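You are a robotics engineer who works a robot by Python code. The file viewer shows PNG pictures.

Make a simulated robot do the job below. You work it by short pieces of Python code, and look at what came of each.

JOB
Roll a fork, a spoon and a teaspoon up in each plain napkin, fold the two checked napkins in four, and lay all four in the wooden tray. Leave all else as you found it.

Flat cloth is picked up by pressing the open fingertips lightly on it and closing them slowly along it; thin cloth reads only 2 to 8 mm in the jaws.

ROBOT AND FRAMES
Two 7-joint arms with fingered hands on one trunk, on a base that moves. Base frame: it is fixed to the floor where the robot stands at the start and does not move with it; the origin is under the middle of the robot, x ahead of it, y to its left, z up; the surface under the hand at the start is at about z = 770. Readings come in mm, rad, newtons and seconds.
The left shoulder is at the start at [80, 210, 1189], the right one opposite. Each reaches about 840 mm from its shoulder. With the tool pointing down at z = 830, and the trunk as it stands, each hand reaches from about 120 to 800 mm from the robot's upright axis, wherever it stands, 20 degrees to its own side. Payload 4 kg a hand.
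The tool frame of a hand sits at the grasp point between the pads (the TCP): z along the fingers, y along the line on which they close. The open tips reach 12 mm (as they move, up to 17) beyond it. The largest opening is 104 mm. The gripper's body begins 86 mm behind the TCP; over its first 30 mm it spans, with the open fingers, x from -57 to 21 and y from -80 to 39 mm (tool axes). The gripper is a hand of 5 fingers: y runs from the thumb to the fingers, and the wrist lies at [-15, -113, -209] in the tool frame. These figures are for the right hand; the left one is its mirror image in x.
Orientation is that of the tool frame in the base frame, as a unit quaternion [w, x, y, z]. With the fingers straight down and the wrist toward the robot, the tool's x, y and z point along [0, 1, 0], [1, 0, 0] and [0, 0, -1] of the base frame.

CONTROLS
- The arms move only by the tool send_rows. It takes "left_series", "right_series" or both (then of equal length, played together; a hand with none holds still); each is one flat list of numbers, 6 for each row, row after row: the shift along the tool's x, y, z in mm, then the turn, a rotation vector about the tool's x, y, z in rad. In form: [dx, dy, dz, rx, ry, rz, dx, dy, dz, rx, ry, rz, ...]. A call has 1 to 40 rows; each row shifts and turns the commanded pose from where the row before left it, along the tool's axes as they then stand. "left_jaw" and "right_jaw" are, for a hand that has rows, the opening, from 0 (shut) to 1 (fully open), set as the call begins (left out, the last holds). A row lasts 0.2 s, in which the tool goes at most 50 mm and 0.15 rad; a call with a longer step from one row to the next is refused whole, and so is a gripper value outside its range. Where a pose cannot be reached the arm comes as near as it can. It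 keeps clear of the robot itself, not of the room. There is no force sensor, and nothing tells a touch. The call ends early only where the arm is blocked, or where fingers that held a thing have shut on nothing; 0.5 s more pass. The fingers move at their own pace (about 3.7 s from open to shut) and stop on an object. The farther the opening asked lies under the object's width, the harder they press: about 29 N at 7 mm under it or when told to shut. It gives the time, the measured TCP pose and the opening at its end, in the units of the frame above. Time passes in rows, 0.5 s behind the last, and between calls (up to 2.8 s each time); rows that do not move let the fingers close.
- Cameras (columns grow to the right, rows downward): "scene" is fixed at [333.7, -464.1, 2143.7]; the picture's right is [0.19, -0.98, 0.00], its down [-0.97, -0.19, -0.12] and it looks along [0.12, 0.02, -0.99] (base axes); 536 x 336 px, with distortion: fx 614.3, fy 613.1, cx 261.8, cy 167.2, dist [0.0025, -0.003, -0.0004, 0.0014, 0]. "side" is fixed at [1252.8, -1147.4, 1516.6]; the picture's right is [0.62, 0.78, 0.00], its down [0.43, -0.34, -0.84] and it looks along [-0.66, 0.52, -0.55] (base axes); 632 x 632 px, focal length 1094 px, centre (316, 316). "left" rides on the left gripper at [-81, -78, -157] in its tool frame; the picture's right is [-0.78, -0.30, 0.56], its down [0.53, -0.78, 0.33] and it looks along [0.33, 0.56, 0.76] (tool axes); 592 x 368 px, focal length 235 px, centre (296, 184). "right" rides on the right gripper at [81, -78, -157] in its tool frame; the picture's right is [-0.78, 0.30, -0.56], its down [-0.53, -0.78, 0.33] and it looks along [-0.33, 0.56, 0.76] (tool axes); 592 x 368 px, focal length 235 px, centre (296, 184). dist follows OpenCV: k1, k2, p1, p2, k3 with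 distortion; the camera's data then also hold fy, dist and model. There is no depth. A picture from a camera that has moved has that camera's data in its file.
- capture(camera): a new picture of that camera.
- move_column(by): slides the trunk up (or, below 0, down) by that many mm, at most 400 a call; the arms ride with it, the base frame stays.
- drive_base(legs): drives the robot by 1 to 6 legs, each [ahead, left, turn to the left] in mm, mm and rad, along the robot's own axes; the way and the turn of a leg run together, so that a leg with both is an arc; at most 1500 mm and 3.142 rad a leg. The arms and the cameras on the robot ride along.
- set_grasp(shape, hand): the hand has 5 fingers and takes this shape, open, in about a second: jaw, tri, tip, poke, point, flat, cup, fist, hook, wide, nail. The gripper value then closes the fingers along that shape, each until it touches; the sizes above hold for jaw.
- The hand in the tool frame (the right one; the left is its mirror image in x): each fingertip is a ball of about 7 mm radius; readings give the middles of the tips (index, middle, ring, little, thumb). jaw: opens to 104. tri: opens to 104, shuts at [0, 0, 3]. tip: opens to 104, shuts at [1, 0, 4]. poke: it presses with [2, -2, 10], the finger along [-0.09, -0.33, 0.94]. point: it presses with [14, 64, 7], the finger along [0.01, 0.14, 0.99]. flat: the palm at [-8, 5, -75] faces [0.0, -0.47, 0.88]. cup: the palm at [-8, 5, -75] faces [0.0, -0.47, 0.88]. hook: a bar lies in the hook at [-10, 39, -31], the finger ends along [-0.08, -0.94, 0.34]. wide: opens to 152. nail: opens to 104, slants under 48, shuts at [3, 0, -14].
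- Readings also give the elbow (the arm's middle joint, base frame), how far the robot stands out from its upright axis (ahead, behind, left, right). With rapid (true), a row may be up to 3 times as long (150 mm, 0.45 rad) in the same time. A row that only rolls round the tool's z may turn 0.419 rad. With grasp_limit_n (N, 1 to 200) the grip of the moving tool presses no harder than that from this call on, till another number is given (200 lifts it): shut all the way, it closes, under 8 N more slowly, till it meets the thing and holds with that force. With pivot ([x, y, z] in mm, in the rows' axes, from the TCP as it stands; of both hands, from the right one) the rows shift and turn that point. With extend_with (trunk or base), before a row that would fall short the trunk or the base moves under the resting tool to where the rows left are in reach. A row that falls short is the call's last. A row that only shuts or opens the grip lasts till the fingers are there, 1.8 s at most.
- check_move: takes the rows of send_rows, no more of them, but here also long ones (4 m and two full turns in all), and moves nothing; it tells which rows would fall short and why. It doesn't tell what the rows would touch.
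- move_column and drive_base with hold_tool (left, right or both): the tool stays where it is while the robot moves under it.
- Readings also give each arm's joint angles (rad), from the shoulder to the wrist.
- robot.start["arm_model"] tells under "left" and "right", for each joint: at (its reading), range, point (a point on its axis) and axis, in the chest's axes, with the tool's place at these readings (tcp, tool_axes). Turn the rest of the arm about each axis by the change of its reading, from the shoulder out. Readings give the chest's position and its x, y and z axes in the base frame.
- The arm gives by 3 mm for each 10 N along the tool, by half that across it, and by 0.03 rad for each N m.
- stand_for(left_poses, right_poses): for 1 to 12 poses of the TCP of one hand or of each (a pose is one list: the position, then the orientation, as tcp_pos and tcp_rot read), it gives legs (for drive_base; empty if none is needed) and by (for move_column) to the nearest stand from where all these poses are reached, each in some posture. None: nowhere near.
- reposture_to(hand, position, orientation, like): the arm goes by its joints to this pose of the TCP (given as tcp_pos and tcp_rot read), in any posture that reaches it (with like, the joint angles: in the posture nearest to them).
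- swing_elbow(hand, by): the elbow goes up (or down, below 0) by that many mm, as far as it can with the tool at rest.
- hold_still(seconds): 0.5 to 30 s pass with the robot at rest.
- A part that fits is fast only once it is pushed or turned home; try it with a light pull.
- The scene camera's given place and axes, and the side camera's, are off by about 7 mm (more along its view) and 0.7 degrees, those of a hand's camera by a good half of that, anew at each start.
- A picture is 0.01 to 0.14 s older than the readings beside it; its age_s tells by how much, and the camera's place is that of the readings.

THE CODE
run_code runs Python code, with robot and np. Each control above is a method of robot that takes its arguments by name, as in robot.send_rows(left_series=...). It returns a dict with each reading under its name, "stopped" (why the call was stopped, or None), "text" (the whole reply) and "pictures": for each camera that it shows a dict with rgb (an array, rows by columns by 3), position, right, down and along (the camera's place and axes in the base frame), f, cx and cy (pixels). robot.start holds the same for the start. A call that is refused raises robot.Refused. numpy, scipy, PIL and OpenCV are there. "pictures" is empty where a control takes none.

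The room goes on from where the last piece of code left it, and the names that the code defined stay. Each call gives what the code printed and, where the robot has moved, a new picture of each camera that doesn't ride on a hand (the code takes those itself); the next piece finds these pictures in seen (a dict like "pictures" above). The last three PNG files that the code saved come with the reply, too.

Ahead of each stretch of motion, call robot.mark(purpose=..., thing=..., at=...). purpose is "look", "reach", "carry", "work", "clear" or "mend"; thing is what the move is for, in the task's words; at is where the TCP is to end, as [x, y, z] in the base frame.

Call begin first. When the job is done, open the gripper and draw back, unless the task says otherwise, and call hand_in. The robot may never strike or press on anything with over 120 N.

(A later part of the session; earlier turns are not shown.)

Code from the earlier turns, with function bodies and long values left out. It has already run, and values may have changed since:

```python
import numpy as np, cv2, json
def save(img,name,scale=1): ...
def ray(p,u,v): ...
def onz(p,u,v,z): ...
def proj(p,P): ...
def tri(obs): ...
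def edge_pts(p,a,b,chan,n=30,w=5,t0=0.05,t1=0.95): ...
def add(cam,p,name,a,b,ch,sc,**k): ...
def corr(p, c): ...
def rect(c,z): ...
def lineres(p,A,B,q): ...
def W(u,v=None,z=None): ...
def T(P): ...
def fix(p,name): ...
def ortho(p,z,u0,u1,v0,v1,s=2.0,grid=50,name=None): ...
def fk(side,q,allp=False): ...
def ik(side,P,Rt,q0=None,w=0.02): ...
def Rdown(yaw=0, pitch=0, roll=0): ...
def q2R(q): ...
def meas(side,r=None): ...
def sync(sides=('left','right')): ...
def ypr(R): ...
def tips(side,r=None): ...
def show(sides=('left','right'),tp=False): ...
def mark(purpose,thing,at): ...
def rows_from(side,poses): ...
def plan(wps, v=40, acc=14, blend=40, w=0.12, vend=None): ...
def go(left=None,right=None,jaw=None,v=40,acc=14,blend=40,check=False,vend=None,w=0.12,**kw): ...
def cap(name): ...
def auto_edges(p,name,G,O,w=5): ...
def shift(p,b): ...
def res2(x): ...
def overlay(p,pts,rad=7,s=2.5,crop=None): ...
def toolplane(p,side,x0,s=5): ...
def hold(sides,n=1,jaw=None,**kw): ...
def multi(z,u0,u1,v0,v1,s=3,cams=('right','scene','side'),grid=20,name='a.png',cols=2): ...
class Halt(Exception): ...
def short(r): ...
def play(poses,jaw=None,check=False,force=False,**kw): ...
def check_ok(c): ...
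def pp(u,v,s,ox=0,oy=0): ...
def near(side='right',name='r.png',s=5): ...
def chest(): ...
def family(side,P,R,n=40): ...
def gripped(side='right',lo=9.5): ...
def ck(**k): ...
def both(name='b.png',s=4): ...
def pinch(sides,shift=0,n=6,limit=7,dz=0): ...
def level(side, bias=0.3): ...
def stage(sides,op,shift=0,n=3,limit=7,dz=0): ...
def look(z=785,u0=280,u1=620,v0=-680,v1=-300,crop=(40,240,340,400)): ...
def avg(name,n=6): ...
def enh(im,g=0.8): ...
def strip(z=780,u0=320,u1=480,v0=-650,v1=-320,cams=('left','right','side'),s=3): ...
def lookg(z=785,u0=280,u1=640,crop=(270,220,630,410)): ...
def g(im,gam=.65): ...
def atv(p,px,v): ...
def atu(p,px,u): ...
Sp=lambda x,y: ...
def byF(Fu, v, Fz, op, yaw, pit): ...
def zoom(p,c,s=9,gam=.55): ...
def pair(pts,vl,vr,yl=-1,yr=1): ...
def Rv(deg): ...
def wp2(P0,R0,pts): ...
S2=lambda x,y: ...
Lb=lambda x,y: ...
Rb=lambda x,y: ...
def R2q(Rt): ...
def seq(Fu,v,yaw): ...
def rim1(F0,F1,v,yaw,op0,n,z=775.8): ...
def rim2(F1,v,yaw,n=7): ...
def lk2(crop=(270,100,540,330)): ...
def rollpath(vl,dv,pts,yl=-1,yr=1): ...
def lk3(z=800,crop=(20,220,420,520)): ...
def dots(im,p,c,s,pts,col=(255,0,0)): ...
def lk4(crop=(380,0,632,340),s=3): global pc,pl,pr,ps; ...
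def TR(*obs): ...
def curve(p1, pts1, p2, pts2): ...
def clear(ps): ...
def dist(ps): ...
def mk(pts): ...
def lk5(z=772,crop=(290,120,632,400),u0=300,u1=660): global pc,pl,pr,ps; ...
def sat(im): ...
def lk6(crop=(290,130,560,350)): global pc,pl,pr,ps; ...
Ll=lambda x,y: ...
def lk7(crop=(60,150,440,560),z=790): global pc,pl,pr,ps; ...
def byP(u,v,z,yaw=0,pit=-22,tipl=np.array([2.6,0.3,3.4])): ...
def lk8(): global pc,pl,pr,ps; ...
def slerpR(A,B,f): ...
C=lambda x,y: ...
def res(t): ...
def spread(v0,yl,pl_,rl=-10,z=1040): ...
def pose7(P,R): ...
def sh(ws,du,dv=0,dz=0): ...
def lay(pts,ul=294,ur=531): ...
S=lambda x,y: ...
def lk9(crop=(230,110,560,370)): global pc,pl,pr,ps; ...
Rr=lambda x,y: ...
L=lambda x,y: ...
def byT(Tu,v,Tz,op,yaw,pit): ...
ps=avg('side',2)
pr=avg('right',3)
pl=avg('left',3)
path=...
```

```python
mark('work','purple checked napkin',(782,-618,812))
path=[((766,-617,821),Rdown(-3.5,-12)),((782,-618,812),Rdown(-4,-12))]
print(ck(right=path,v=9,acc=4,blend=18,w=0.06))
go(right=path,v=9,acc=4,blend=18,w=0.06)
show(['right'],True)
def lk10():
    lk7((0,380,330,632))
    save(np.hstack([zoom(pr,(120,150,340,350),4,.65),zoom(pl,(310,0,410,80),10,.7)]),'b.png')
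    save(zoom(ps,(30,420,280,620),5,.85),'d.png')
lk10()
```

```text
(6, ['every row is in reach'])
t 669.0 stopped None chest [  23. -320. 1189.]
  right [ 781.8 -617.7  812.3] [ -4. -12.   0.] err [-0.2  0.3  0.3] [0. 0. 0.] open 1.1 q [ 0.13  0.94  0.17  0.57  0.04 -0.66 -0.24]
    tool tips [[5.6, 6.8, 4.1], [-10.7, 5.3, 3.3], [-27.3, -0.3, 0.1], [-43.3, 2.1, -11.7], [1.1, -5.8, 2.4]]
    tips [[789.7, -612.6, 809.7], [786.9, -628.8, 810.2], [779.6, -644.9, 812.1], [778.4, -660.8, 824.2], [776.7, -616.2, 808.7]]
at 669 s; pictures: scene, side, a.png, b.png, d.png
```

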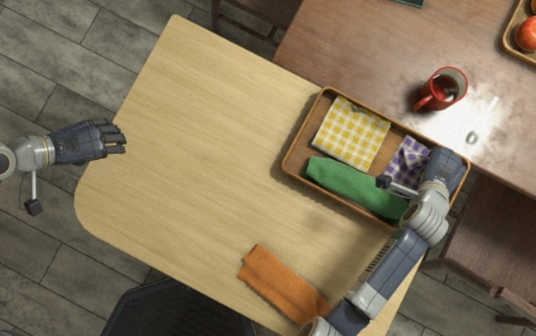

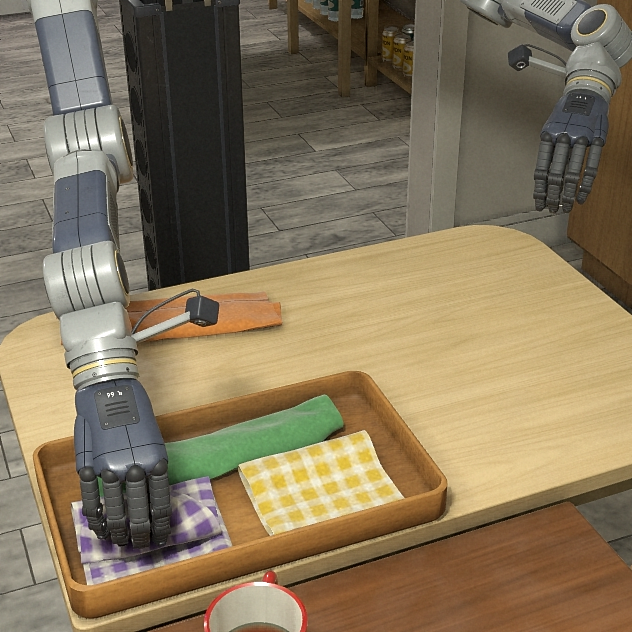

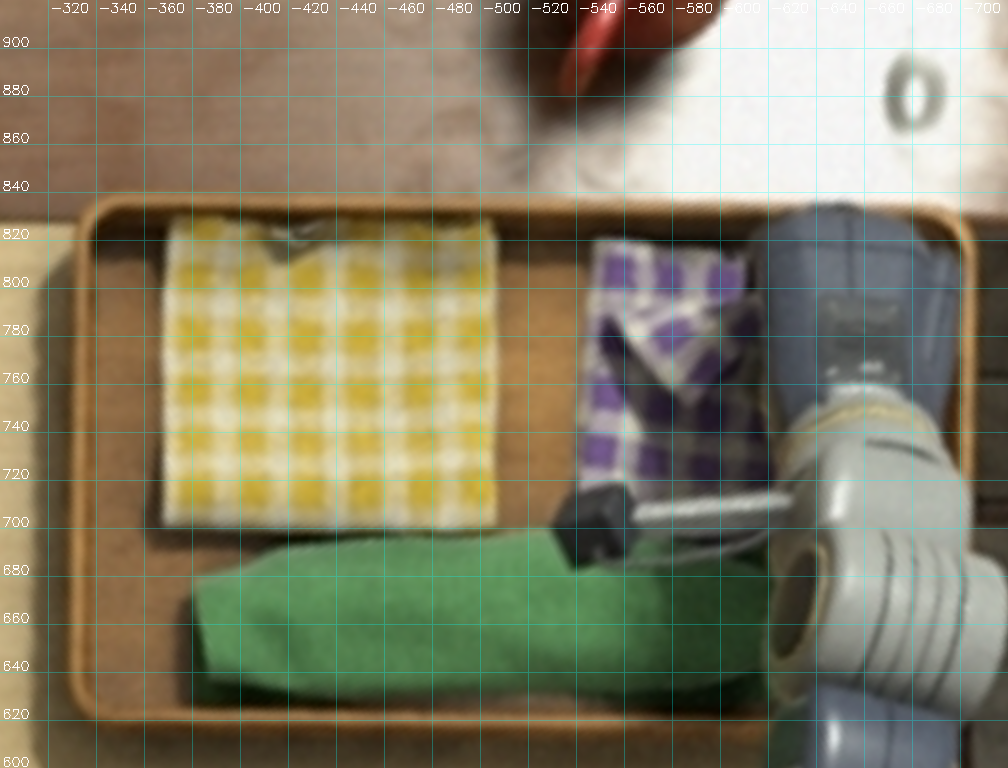

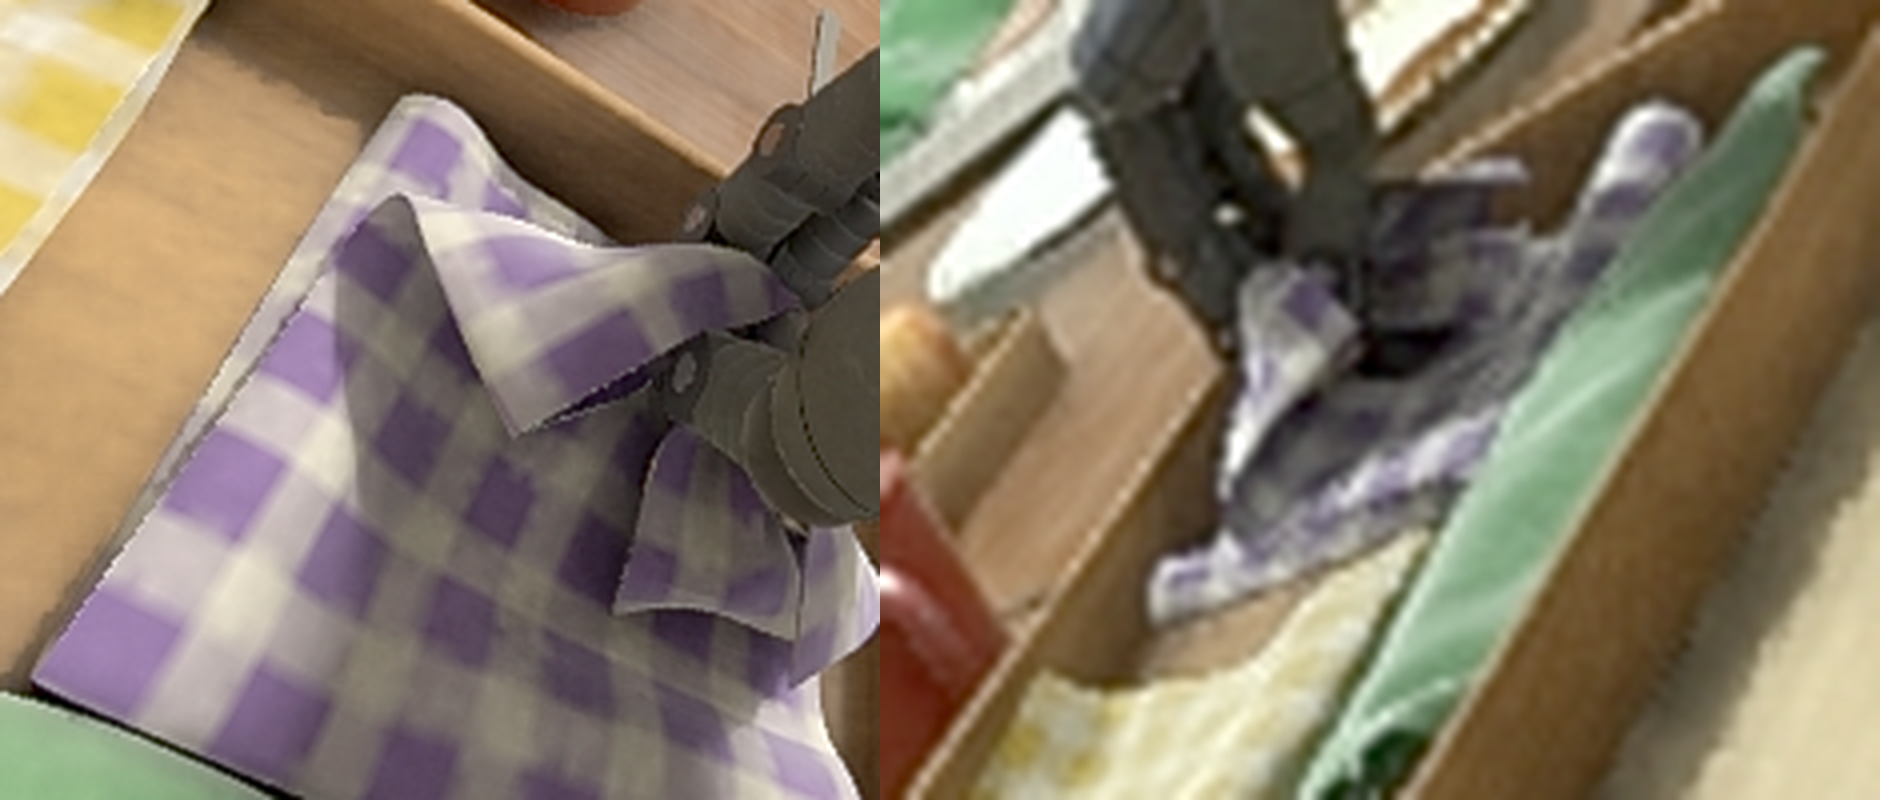

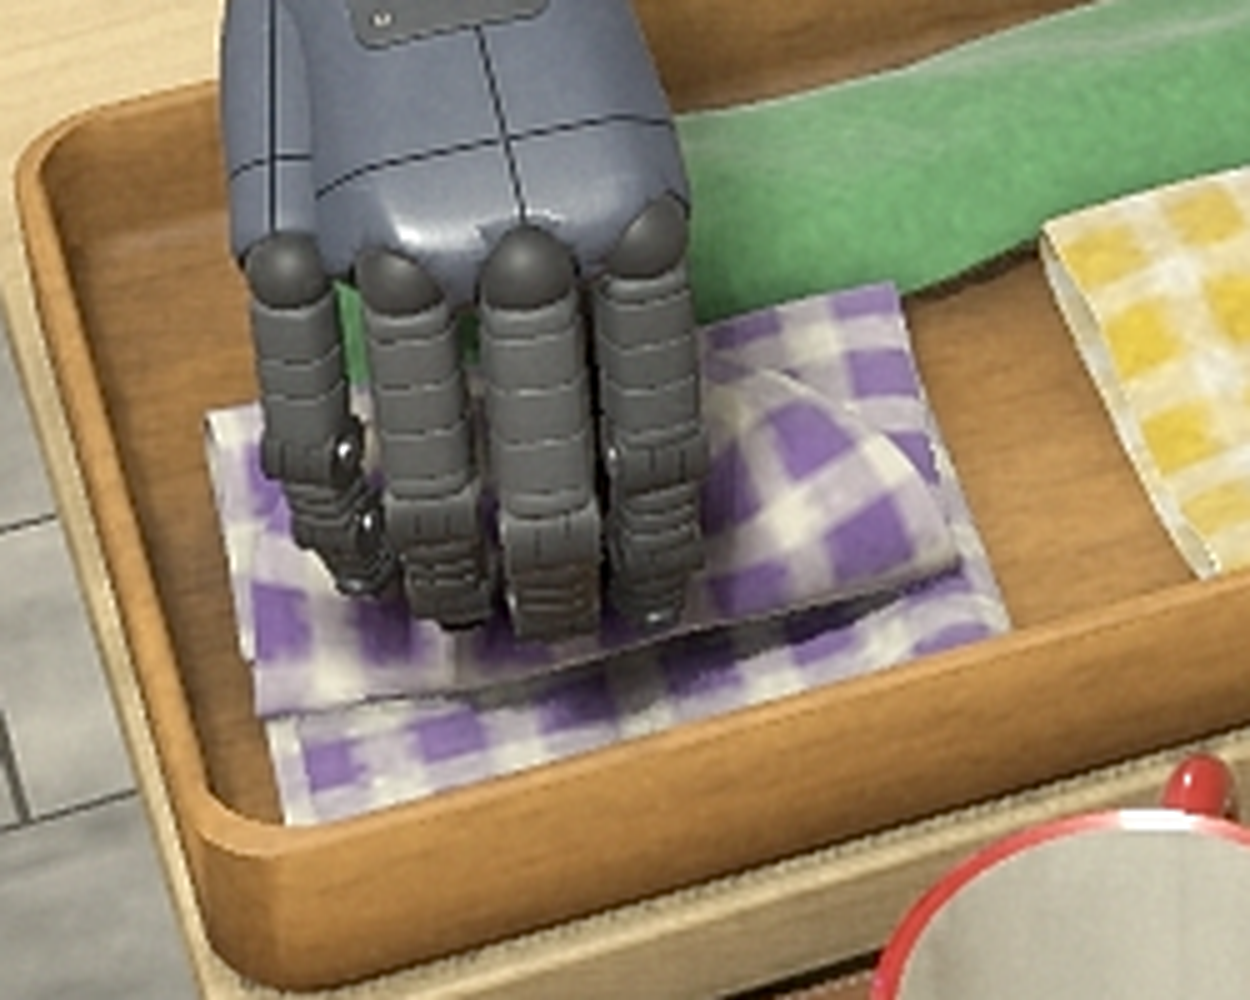

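```python
pr=avg('right',3);ps=avg('side',3);pc=avg('scene',3);pl=avg('left',3)
save(zoom(pr,(115,160,345,368),6,.6),'b.png')
save(zoom(ps,(140,455,250,565),11,.85),'d.png')
ortho(pc,790,680,840,-640,-520,7,name='a.png',grid=20)
print('crease L',TR((ps,(208.6,476.8)),(pr,(128.75,320.5))))
print('curl L',TR((ps,(30+958/5,420+560/5)),(pr,(120+400/4,150+197/4))))
cs=proj(pc,W((752,-585,790)))
print('corner',TR((pc,tuple(np.ravel(cs))),(pr,(120+515/4,150+435/4))))
cs=proj(pc,W((820.5,-548,790)))
print('tail L',TR((pc,tuple(np.ravel(cs))),(pr,(120+398/4,150+102/4))))
```

```text
crease L (array([ 702.4, -539.1,  786.8]), [0.8, 0.8])
curl L (array([ 789.8, -554.2,  794.1]), [1.5, 1.5])
corner (array([ 744.9, -581.5,  817. ]), [1.6, 1.6])
tail L (array([ 824.1, -549.8,  776.8]), [0.1, 0.1])
at 669 s; pictures: b.png, d.png, a.png
```

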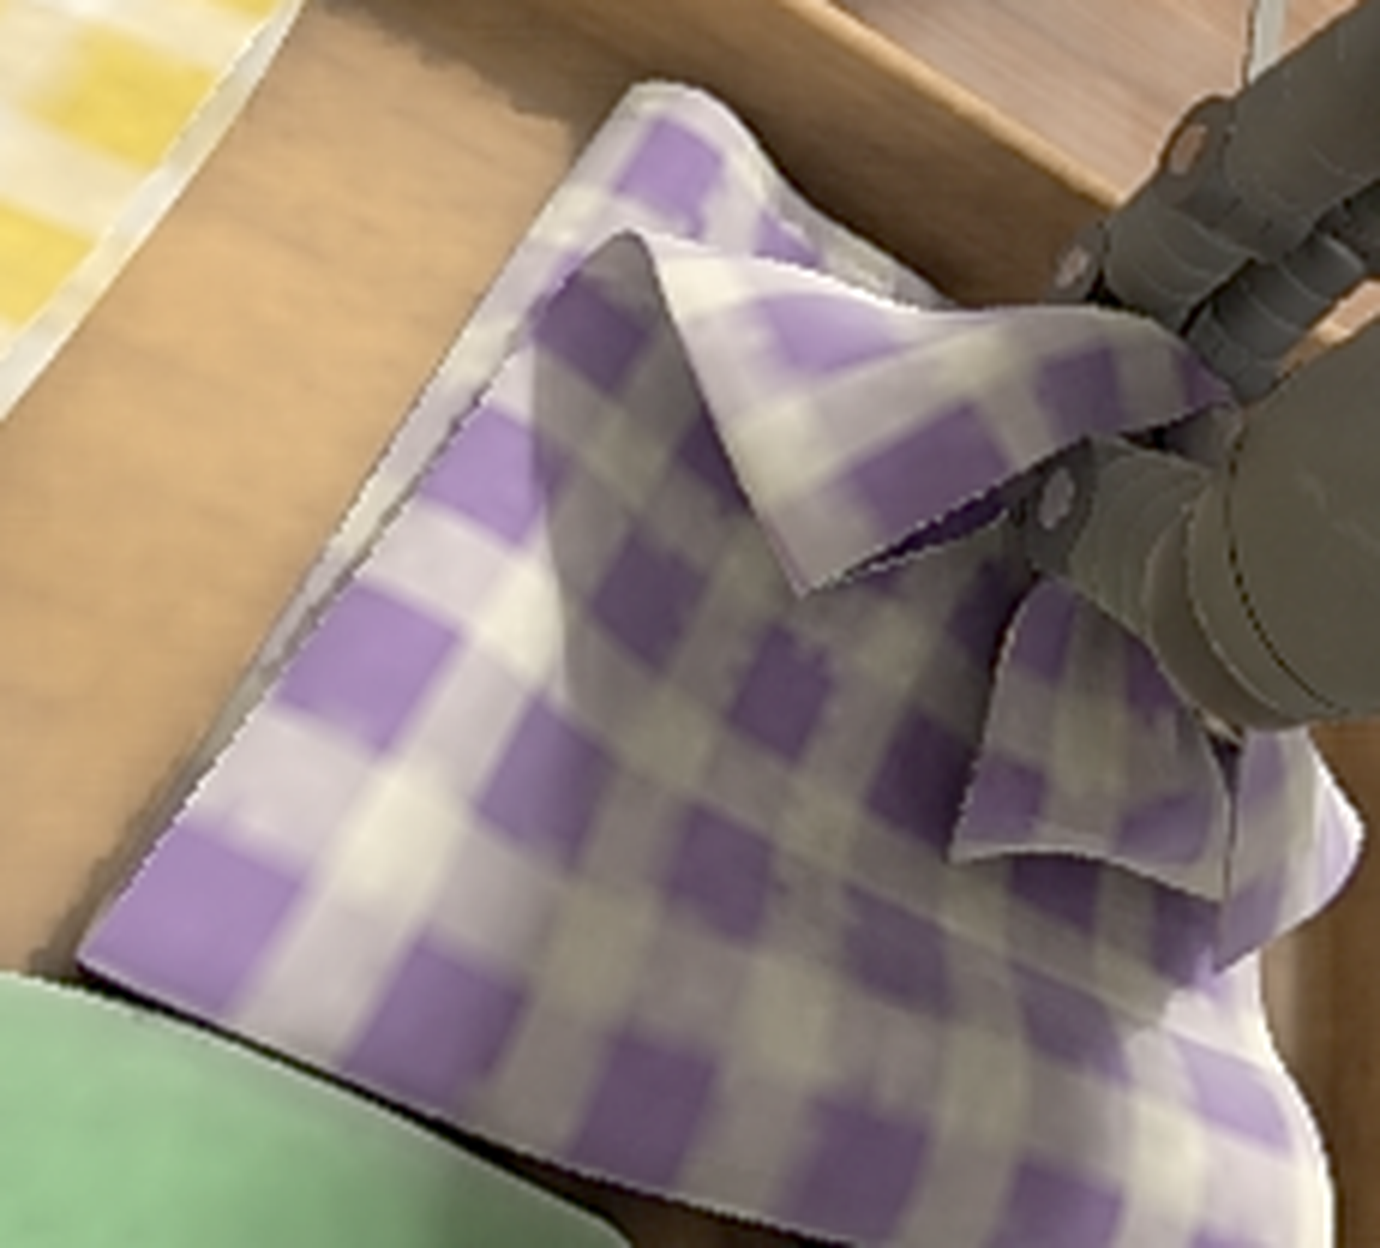

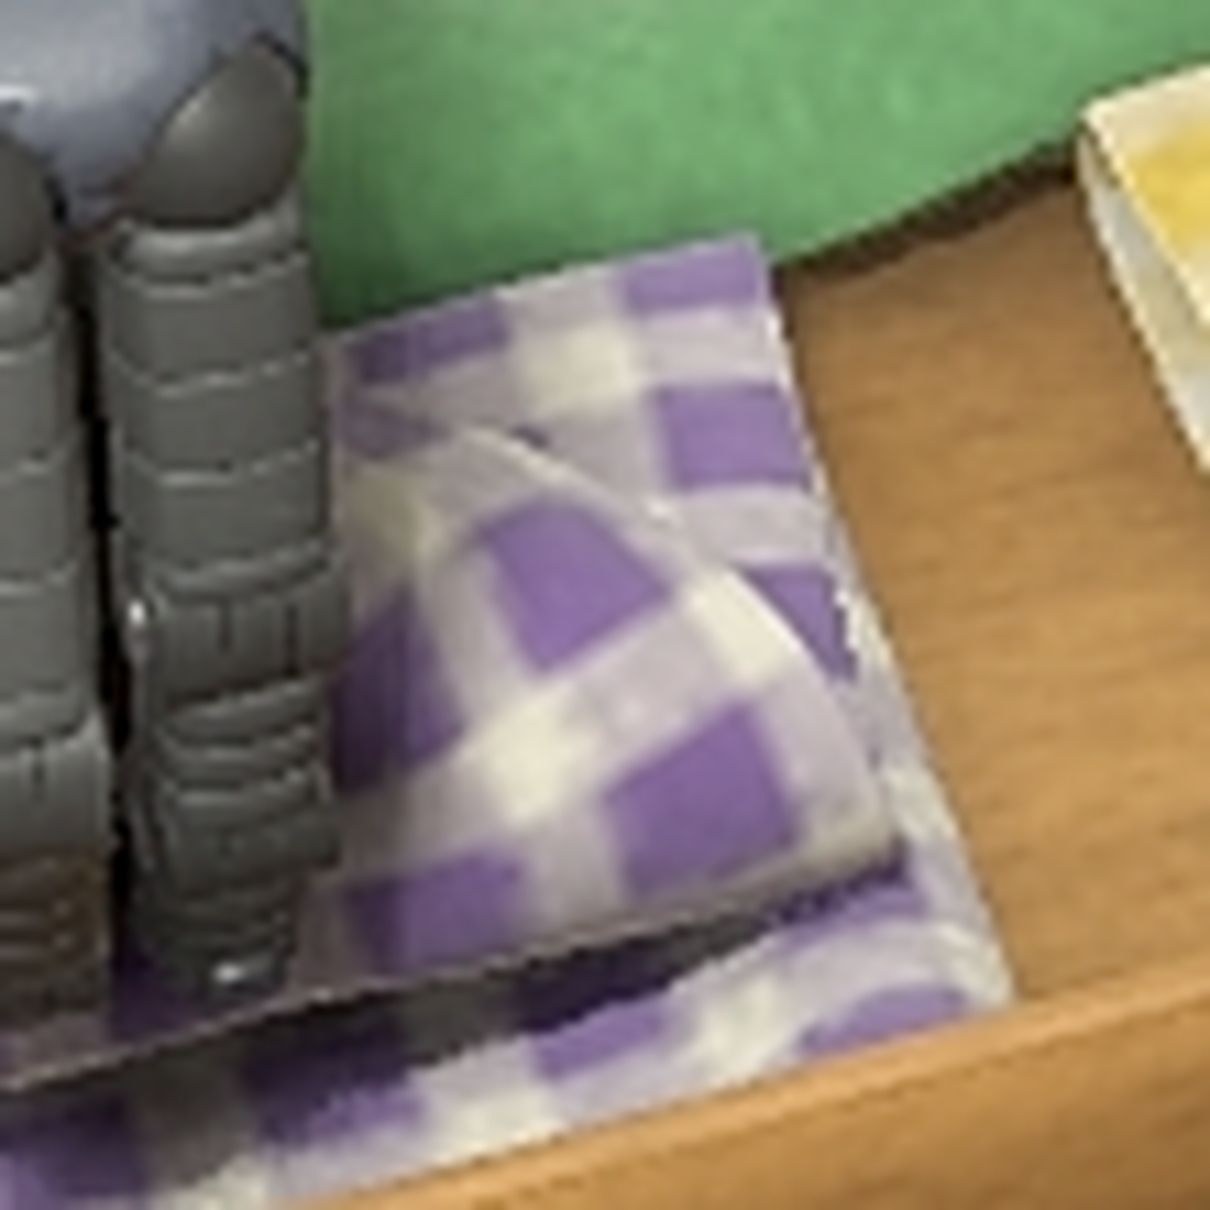

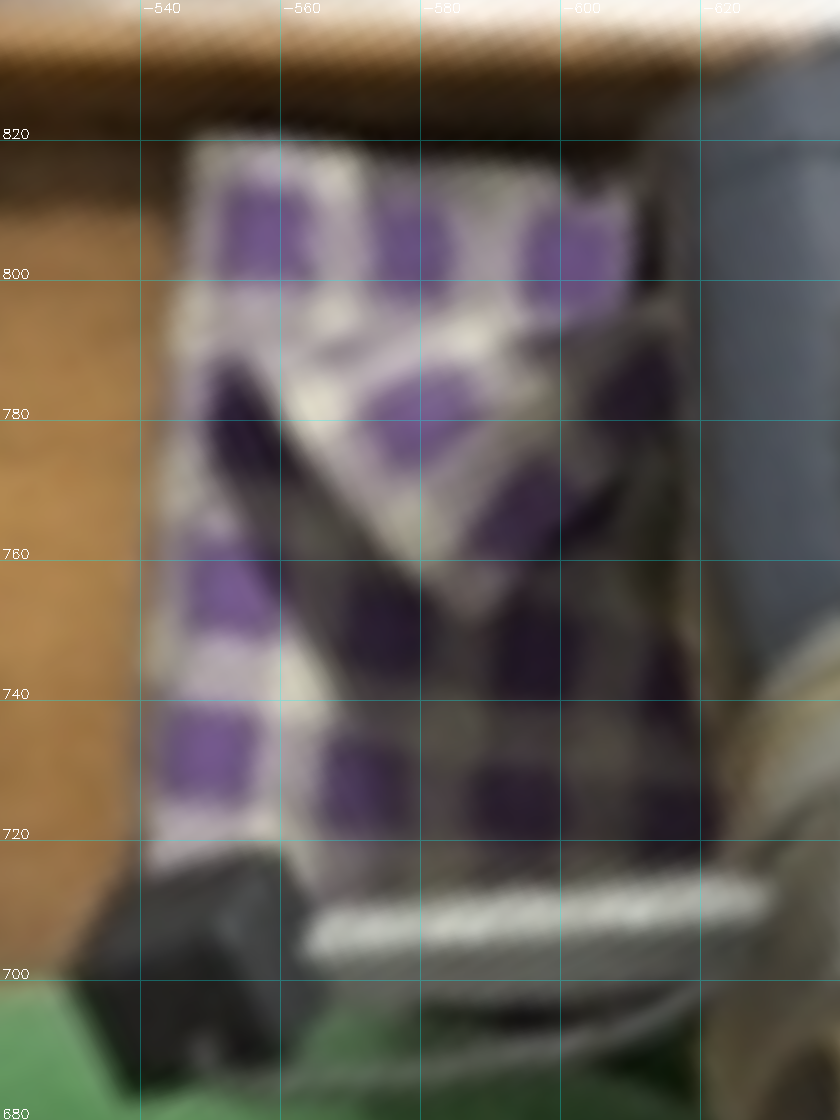

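```python
mark('mend','purple checked napkin',(648,-611,885))
path=[((752,-616,838),Rdown(-3,-14)),((705,-613,872),Rdown(-2,-20)),((648,-611,885),Rdown(-1,-27))]
print(ck(right=path,v=14,acc=4,blend=25,w=0.07))
go(right=path,v=14,acc=4,blend=25,w=0.07)
show(['right'])
lk10()
```

```text
(14, ['every row is in reach'])
t 672.4 stopped None chest [  23. -320. 1189.]
  right [ 647.3 -610.5  885.5] [ -1.3 -27.    0.2] err [-0.7  0.5  0.5] [-0.3  0.   0.2] open 1.1 q [ 0.12  0.35  0.19  1.57  0.29 -0.85 -0.37]
at 673 s; pictures: scene, side, a.png, b.png, d.png
```

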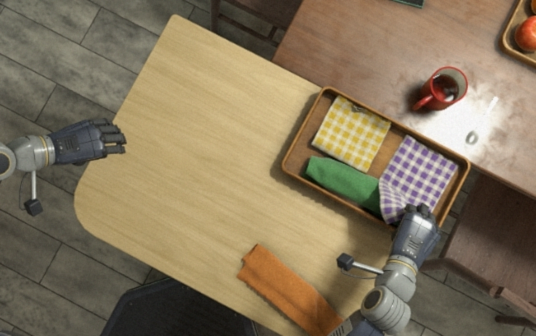

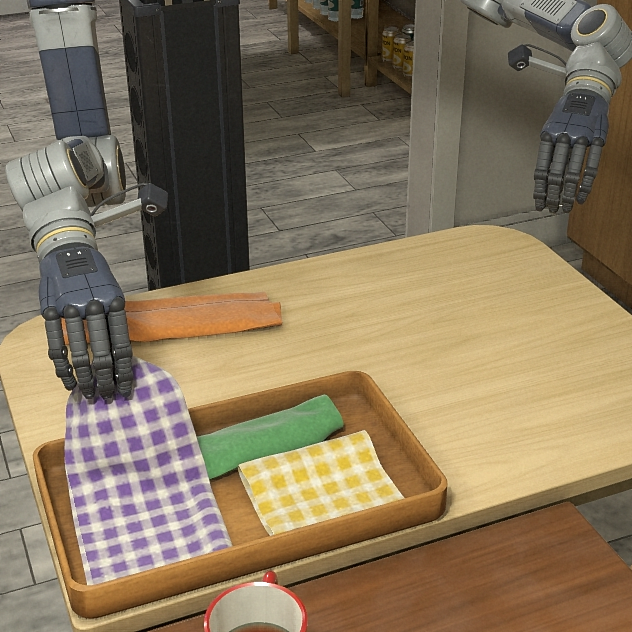

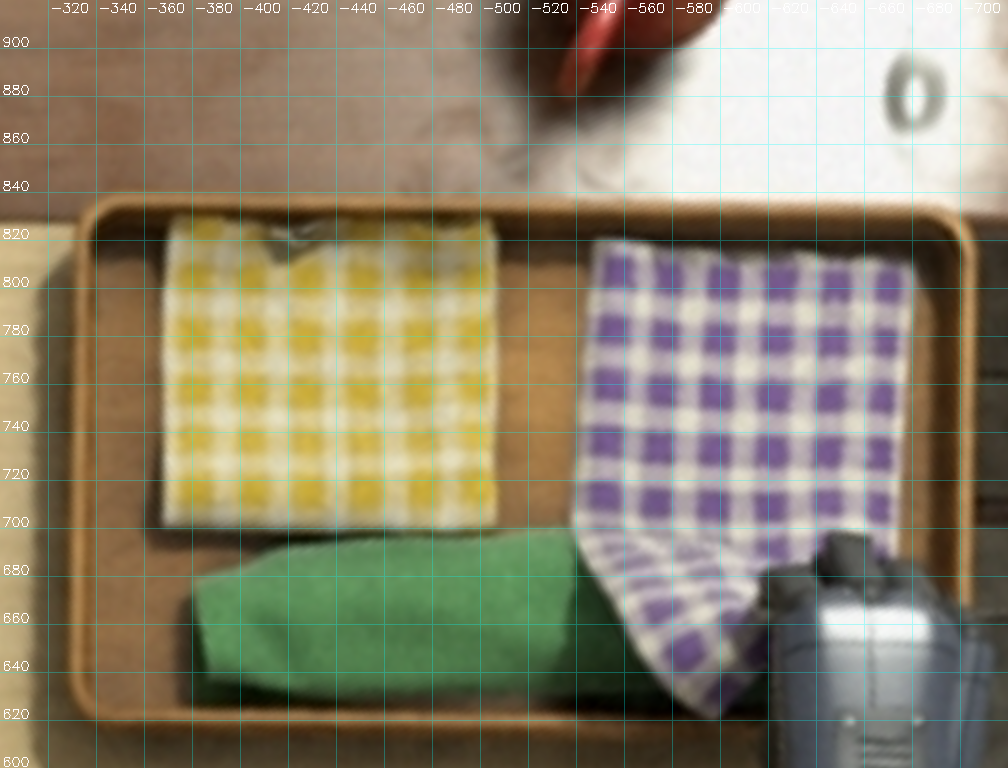

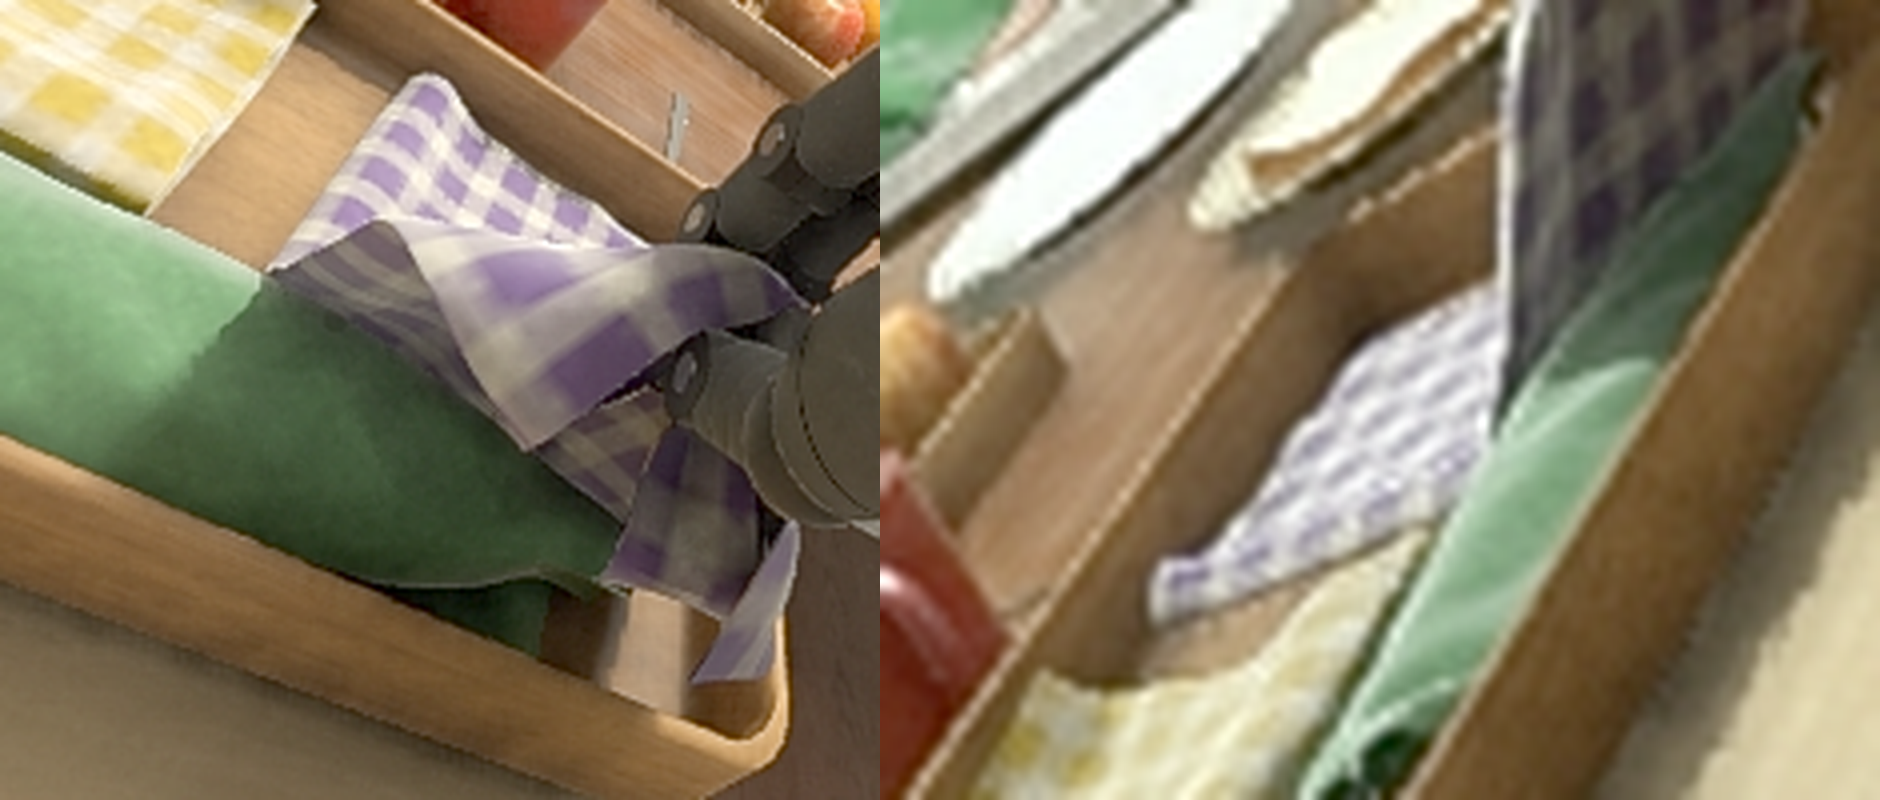

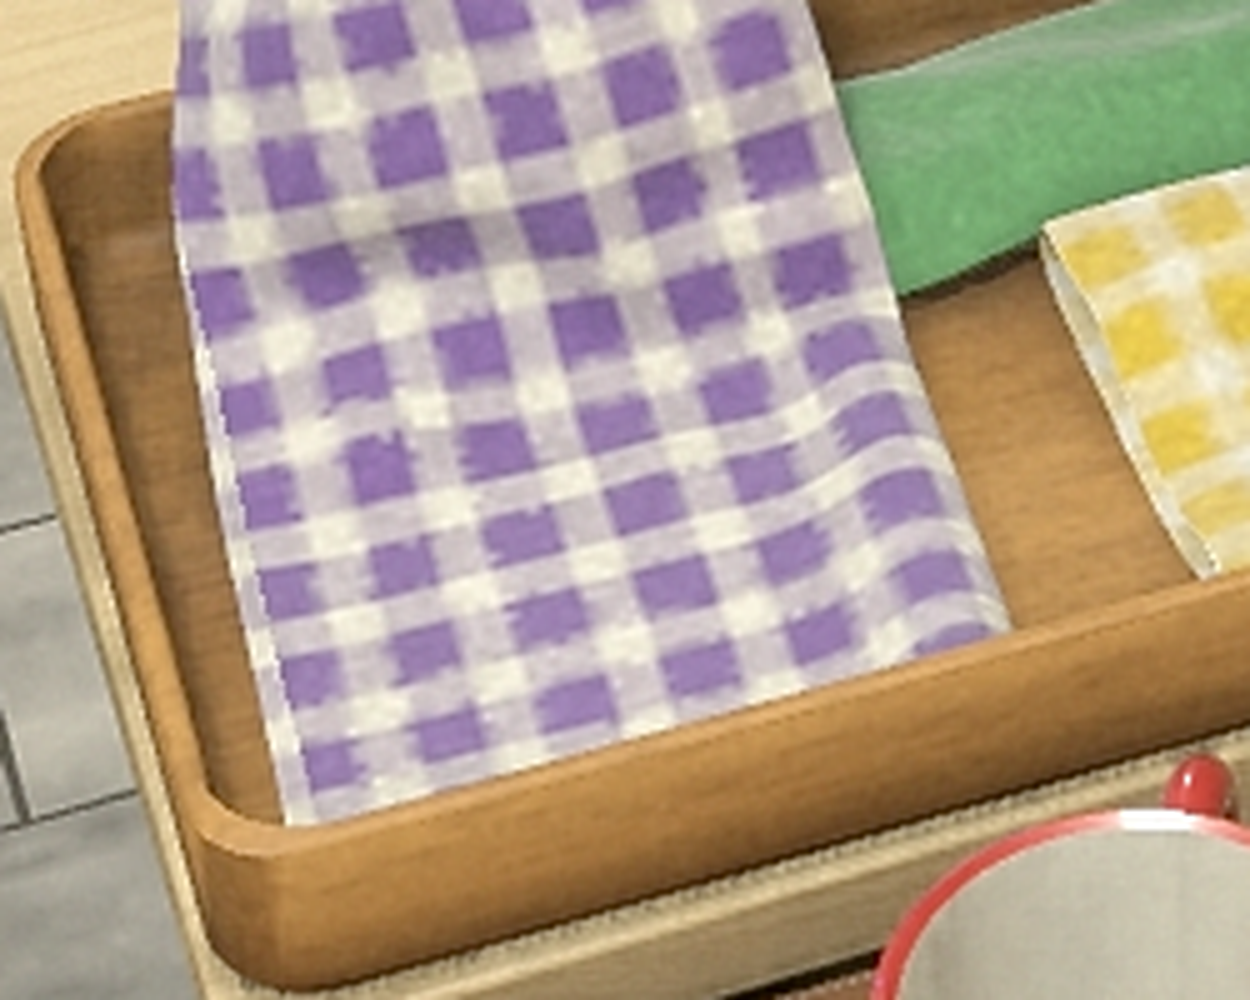

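```python
mark('work','purple checked napkin',(749,-615,824))
path=[((674,-612,877),Rdown(-1,-24)),((704,-613,861),Rdown(-2,-20)),((728,-614,843),Rdown(-3,-16)),((749,-615,824),Rdown(-3,-12))]
print(ck(right=path,v=12,acc=4,blend=18,w=0.06))
go(right=path,v=12,acc=4,blend=18,w=0.06)
show(['right'],True)
lk10()
```

```text
(12, ['every row is in reach'])
t 675.3 stopped None chest [  23. -320. 1189.]
  right [ 748.6 -615.1  824.4] [ -2.8 -12.1  -0.3] err [-0.4 -0.1  0.4] [ 0.2 -0.1 -0.3] open 1.1 q [ 0.12  0.8   0.16  0.85  0.08 -0.8  -0.26]
    tool tips [[5.6, 6.8, 4.1], [-10.7, 5.3, 3.3], [-27.3, -0.3, 0.1], [-43.3, 2.1, -11.7], [1.1, -5.8, 2.4]]
    tips [[756.4, -609.9, 821.8], [754.0, -626.1, 822.3], [747.0, -642.4, 824.4], [746.1, -658.3, 836.5], [743.5, -613.8, 820.8]]
at 676 s; pictures: scene, side, a.png, b.png, d.png
```

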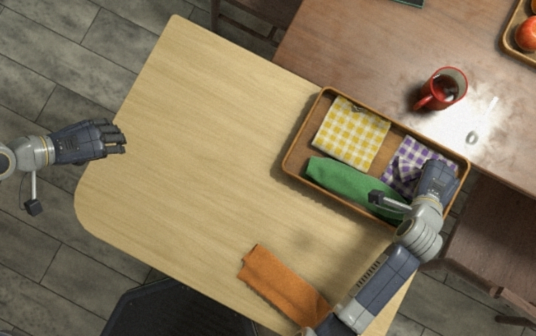

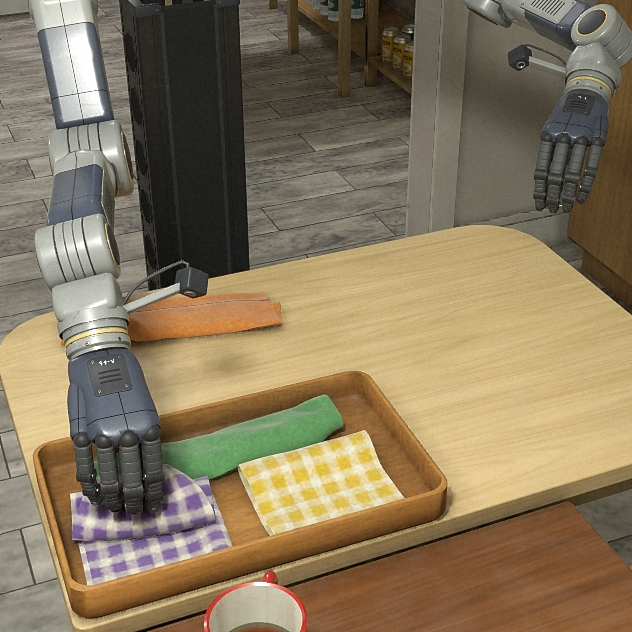

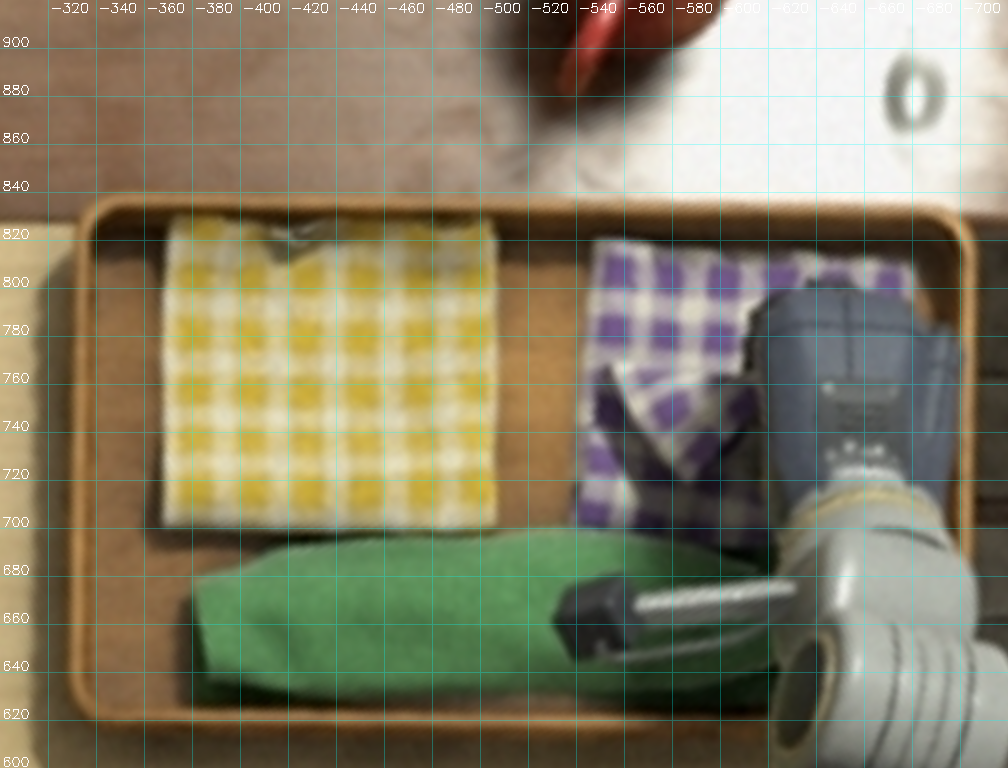

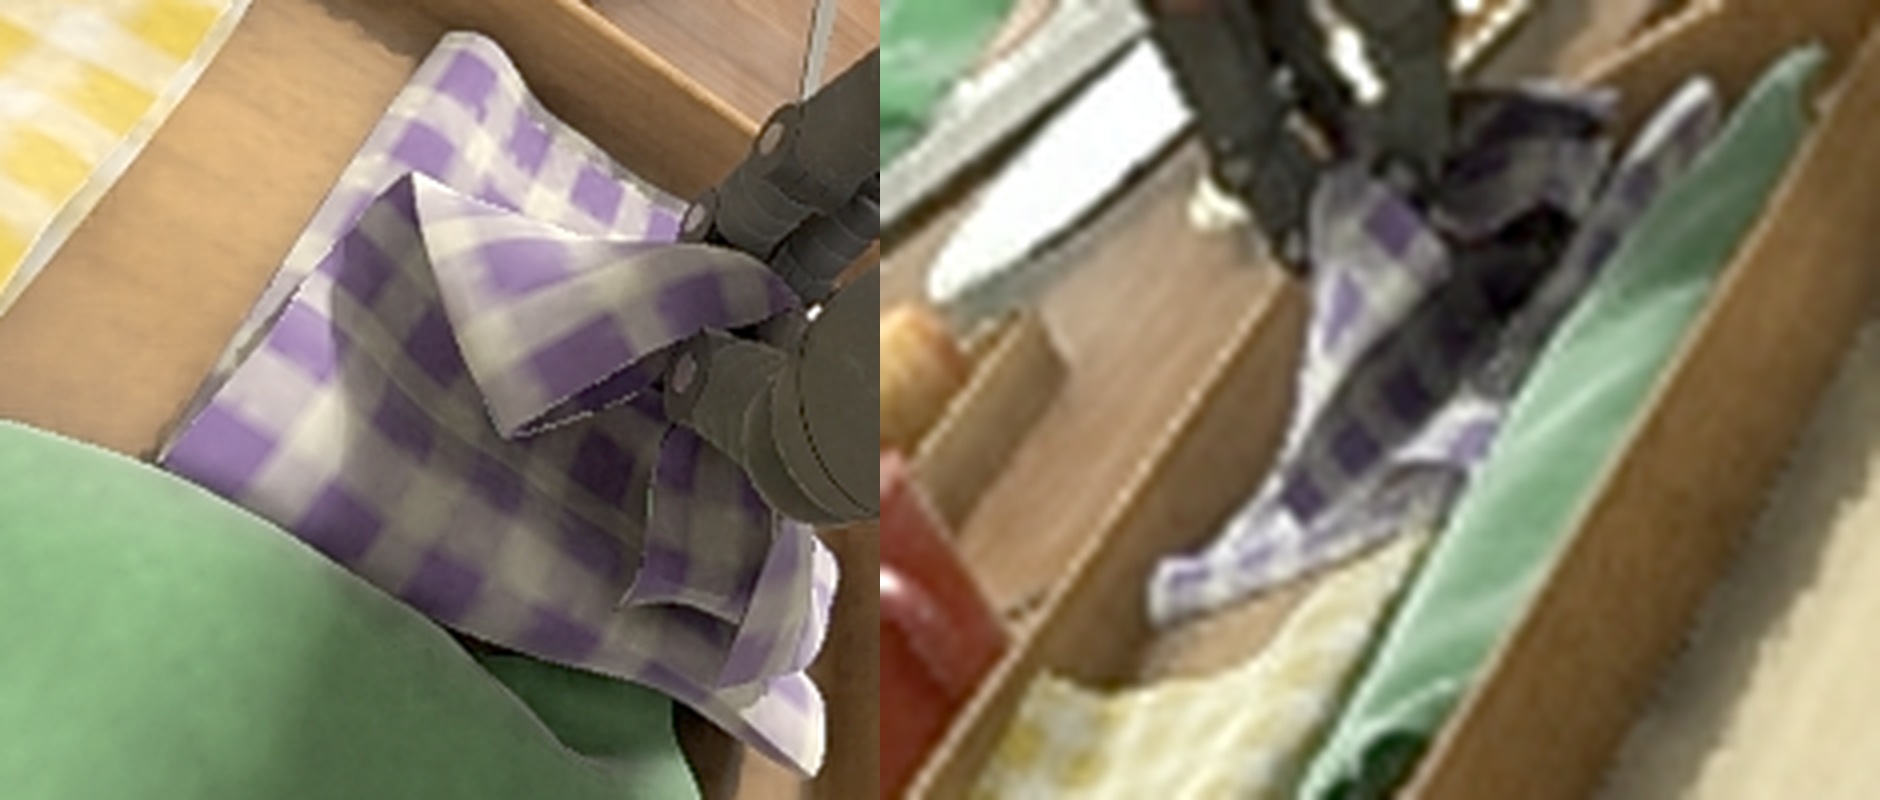

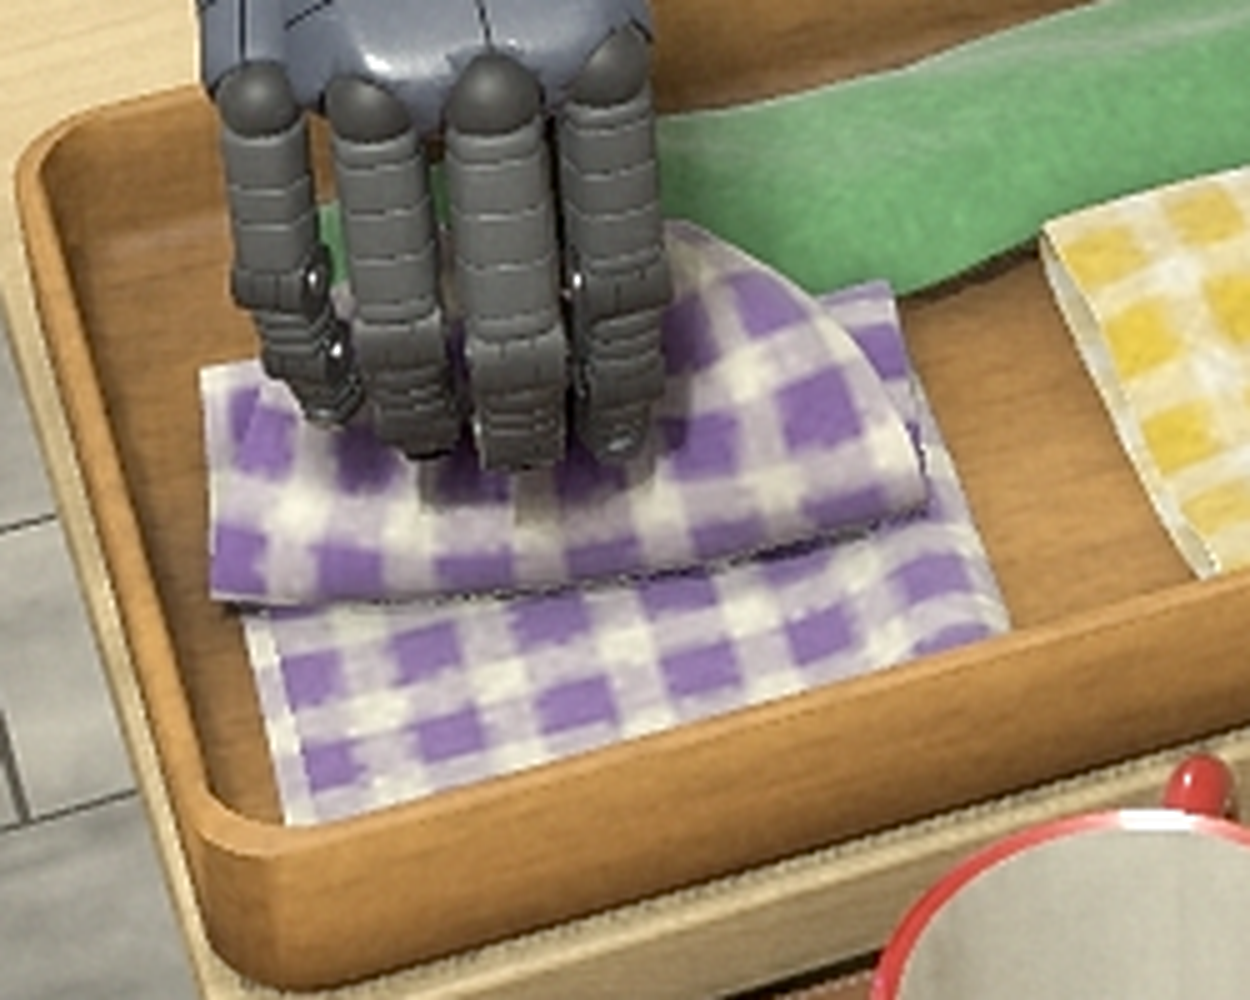

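```python
mark('mend','purple checked napkin',(630,-611,892))
path=[((712,-613,862),Rdown(-2,-18)),((668,-611,886),Rdown(-1,-26)),((630,-611,892),Rdown(0,-33))]
print(ck(right=path,v=14,acc=4,blend=25,w=0.07))
go(right=path,v=14,acc=4,blend=25,w=0.07)
show(['right'])
lk10()
```

```text
(13, ['every row is in reach'])
t 678.7 stopped None chest [  23. -320. 1189.]
  right [ 630.1 -611.1  892.8] [  0.2 -33.    0. ] err [ 0.1 -0.1  0.8] [0.2 0.  0. ] open 1.1 q [ 0.15  0.25  0.18  1.65  0.44 -0.74 -0.48]
at 679 s; pictures: scene, side, a.png, b.png, d.png
```

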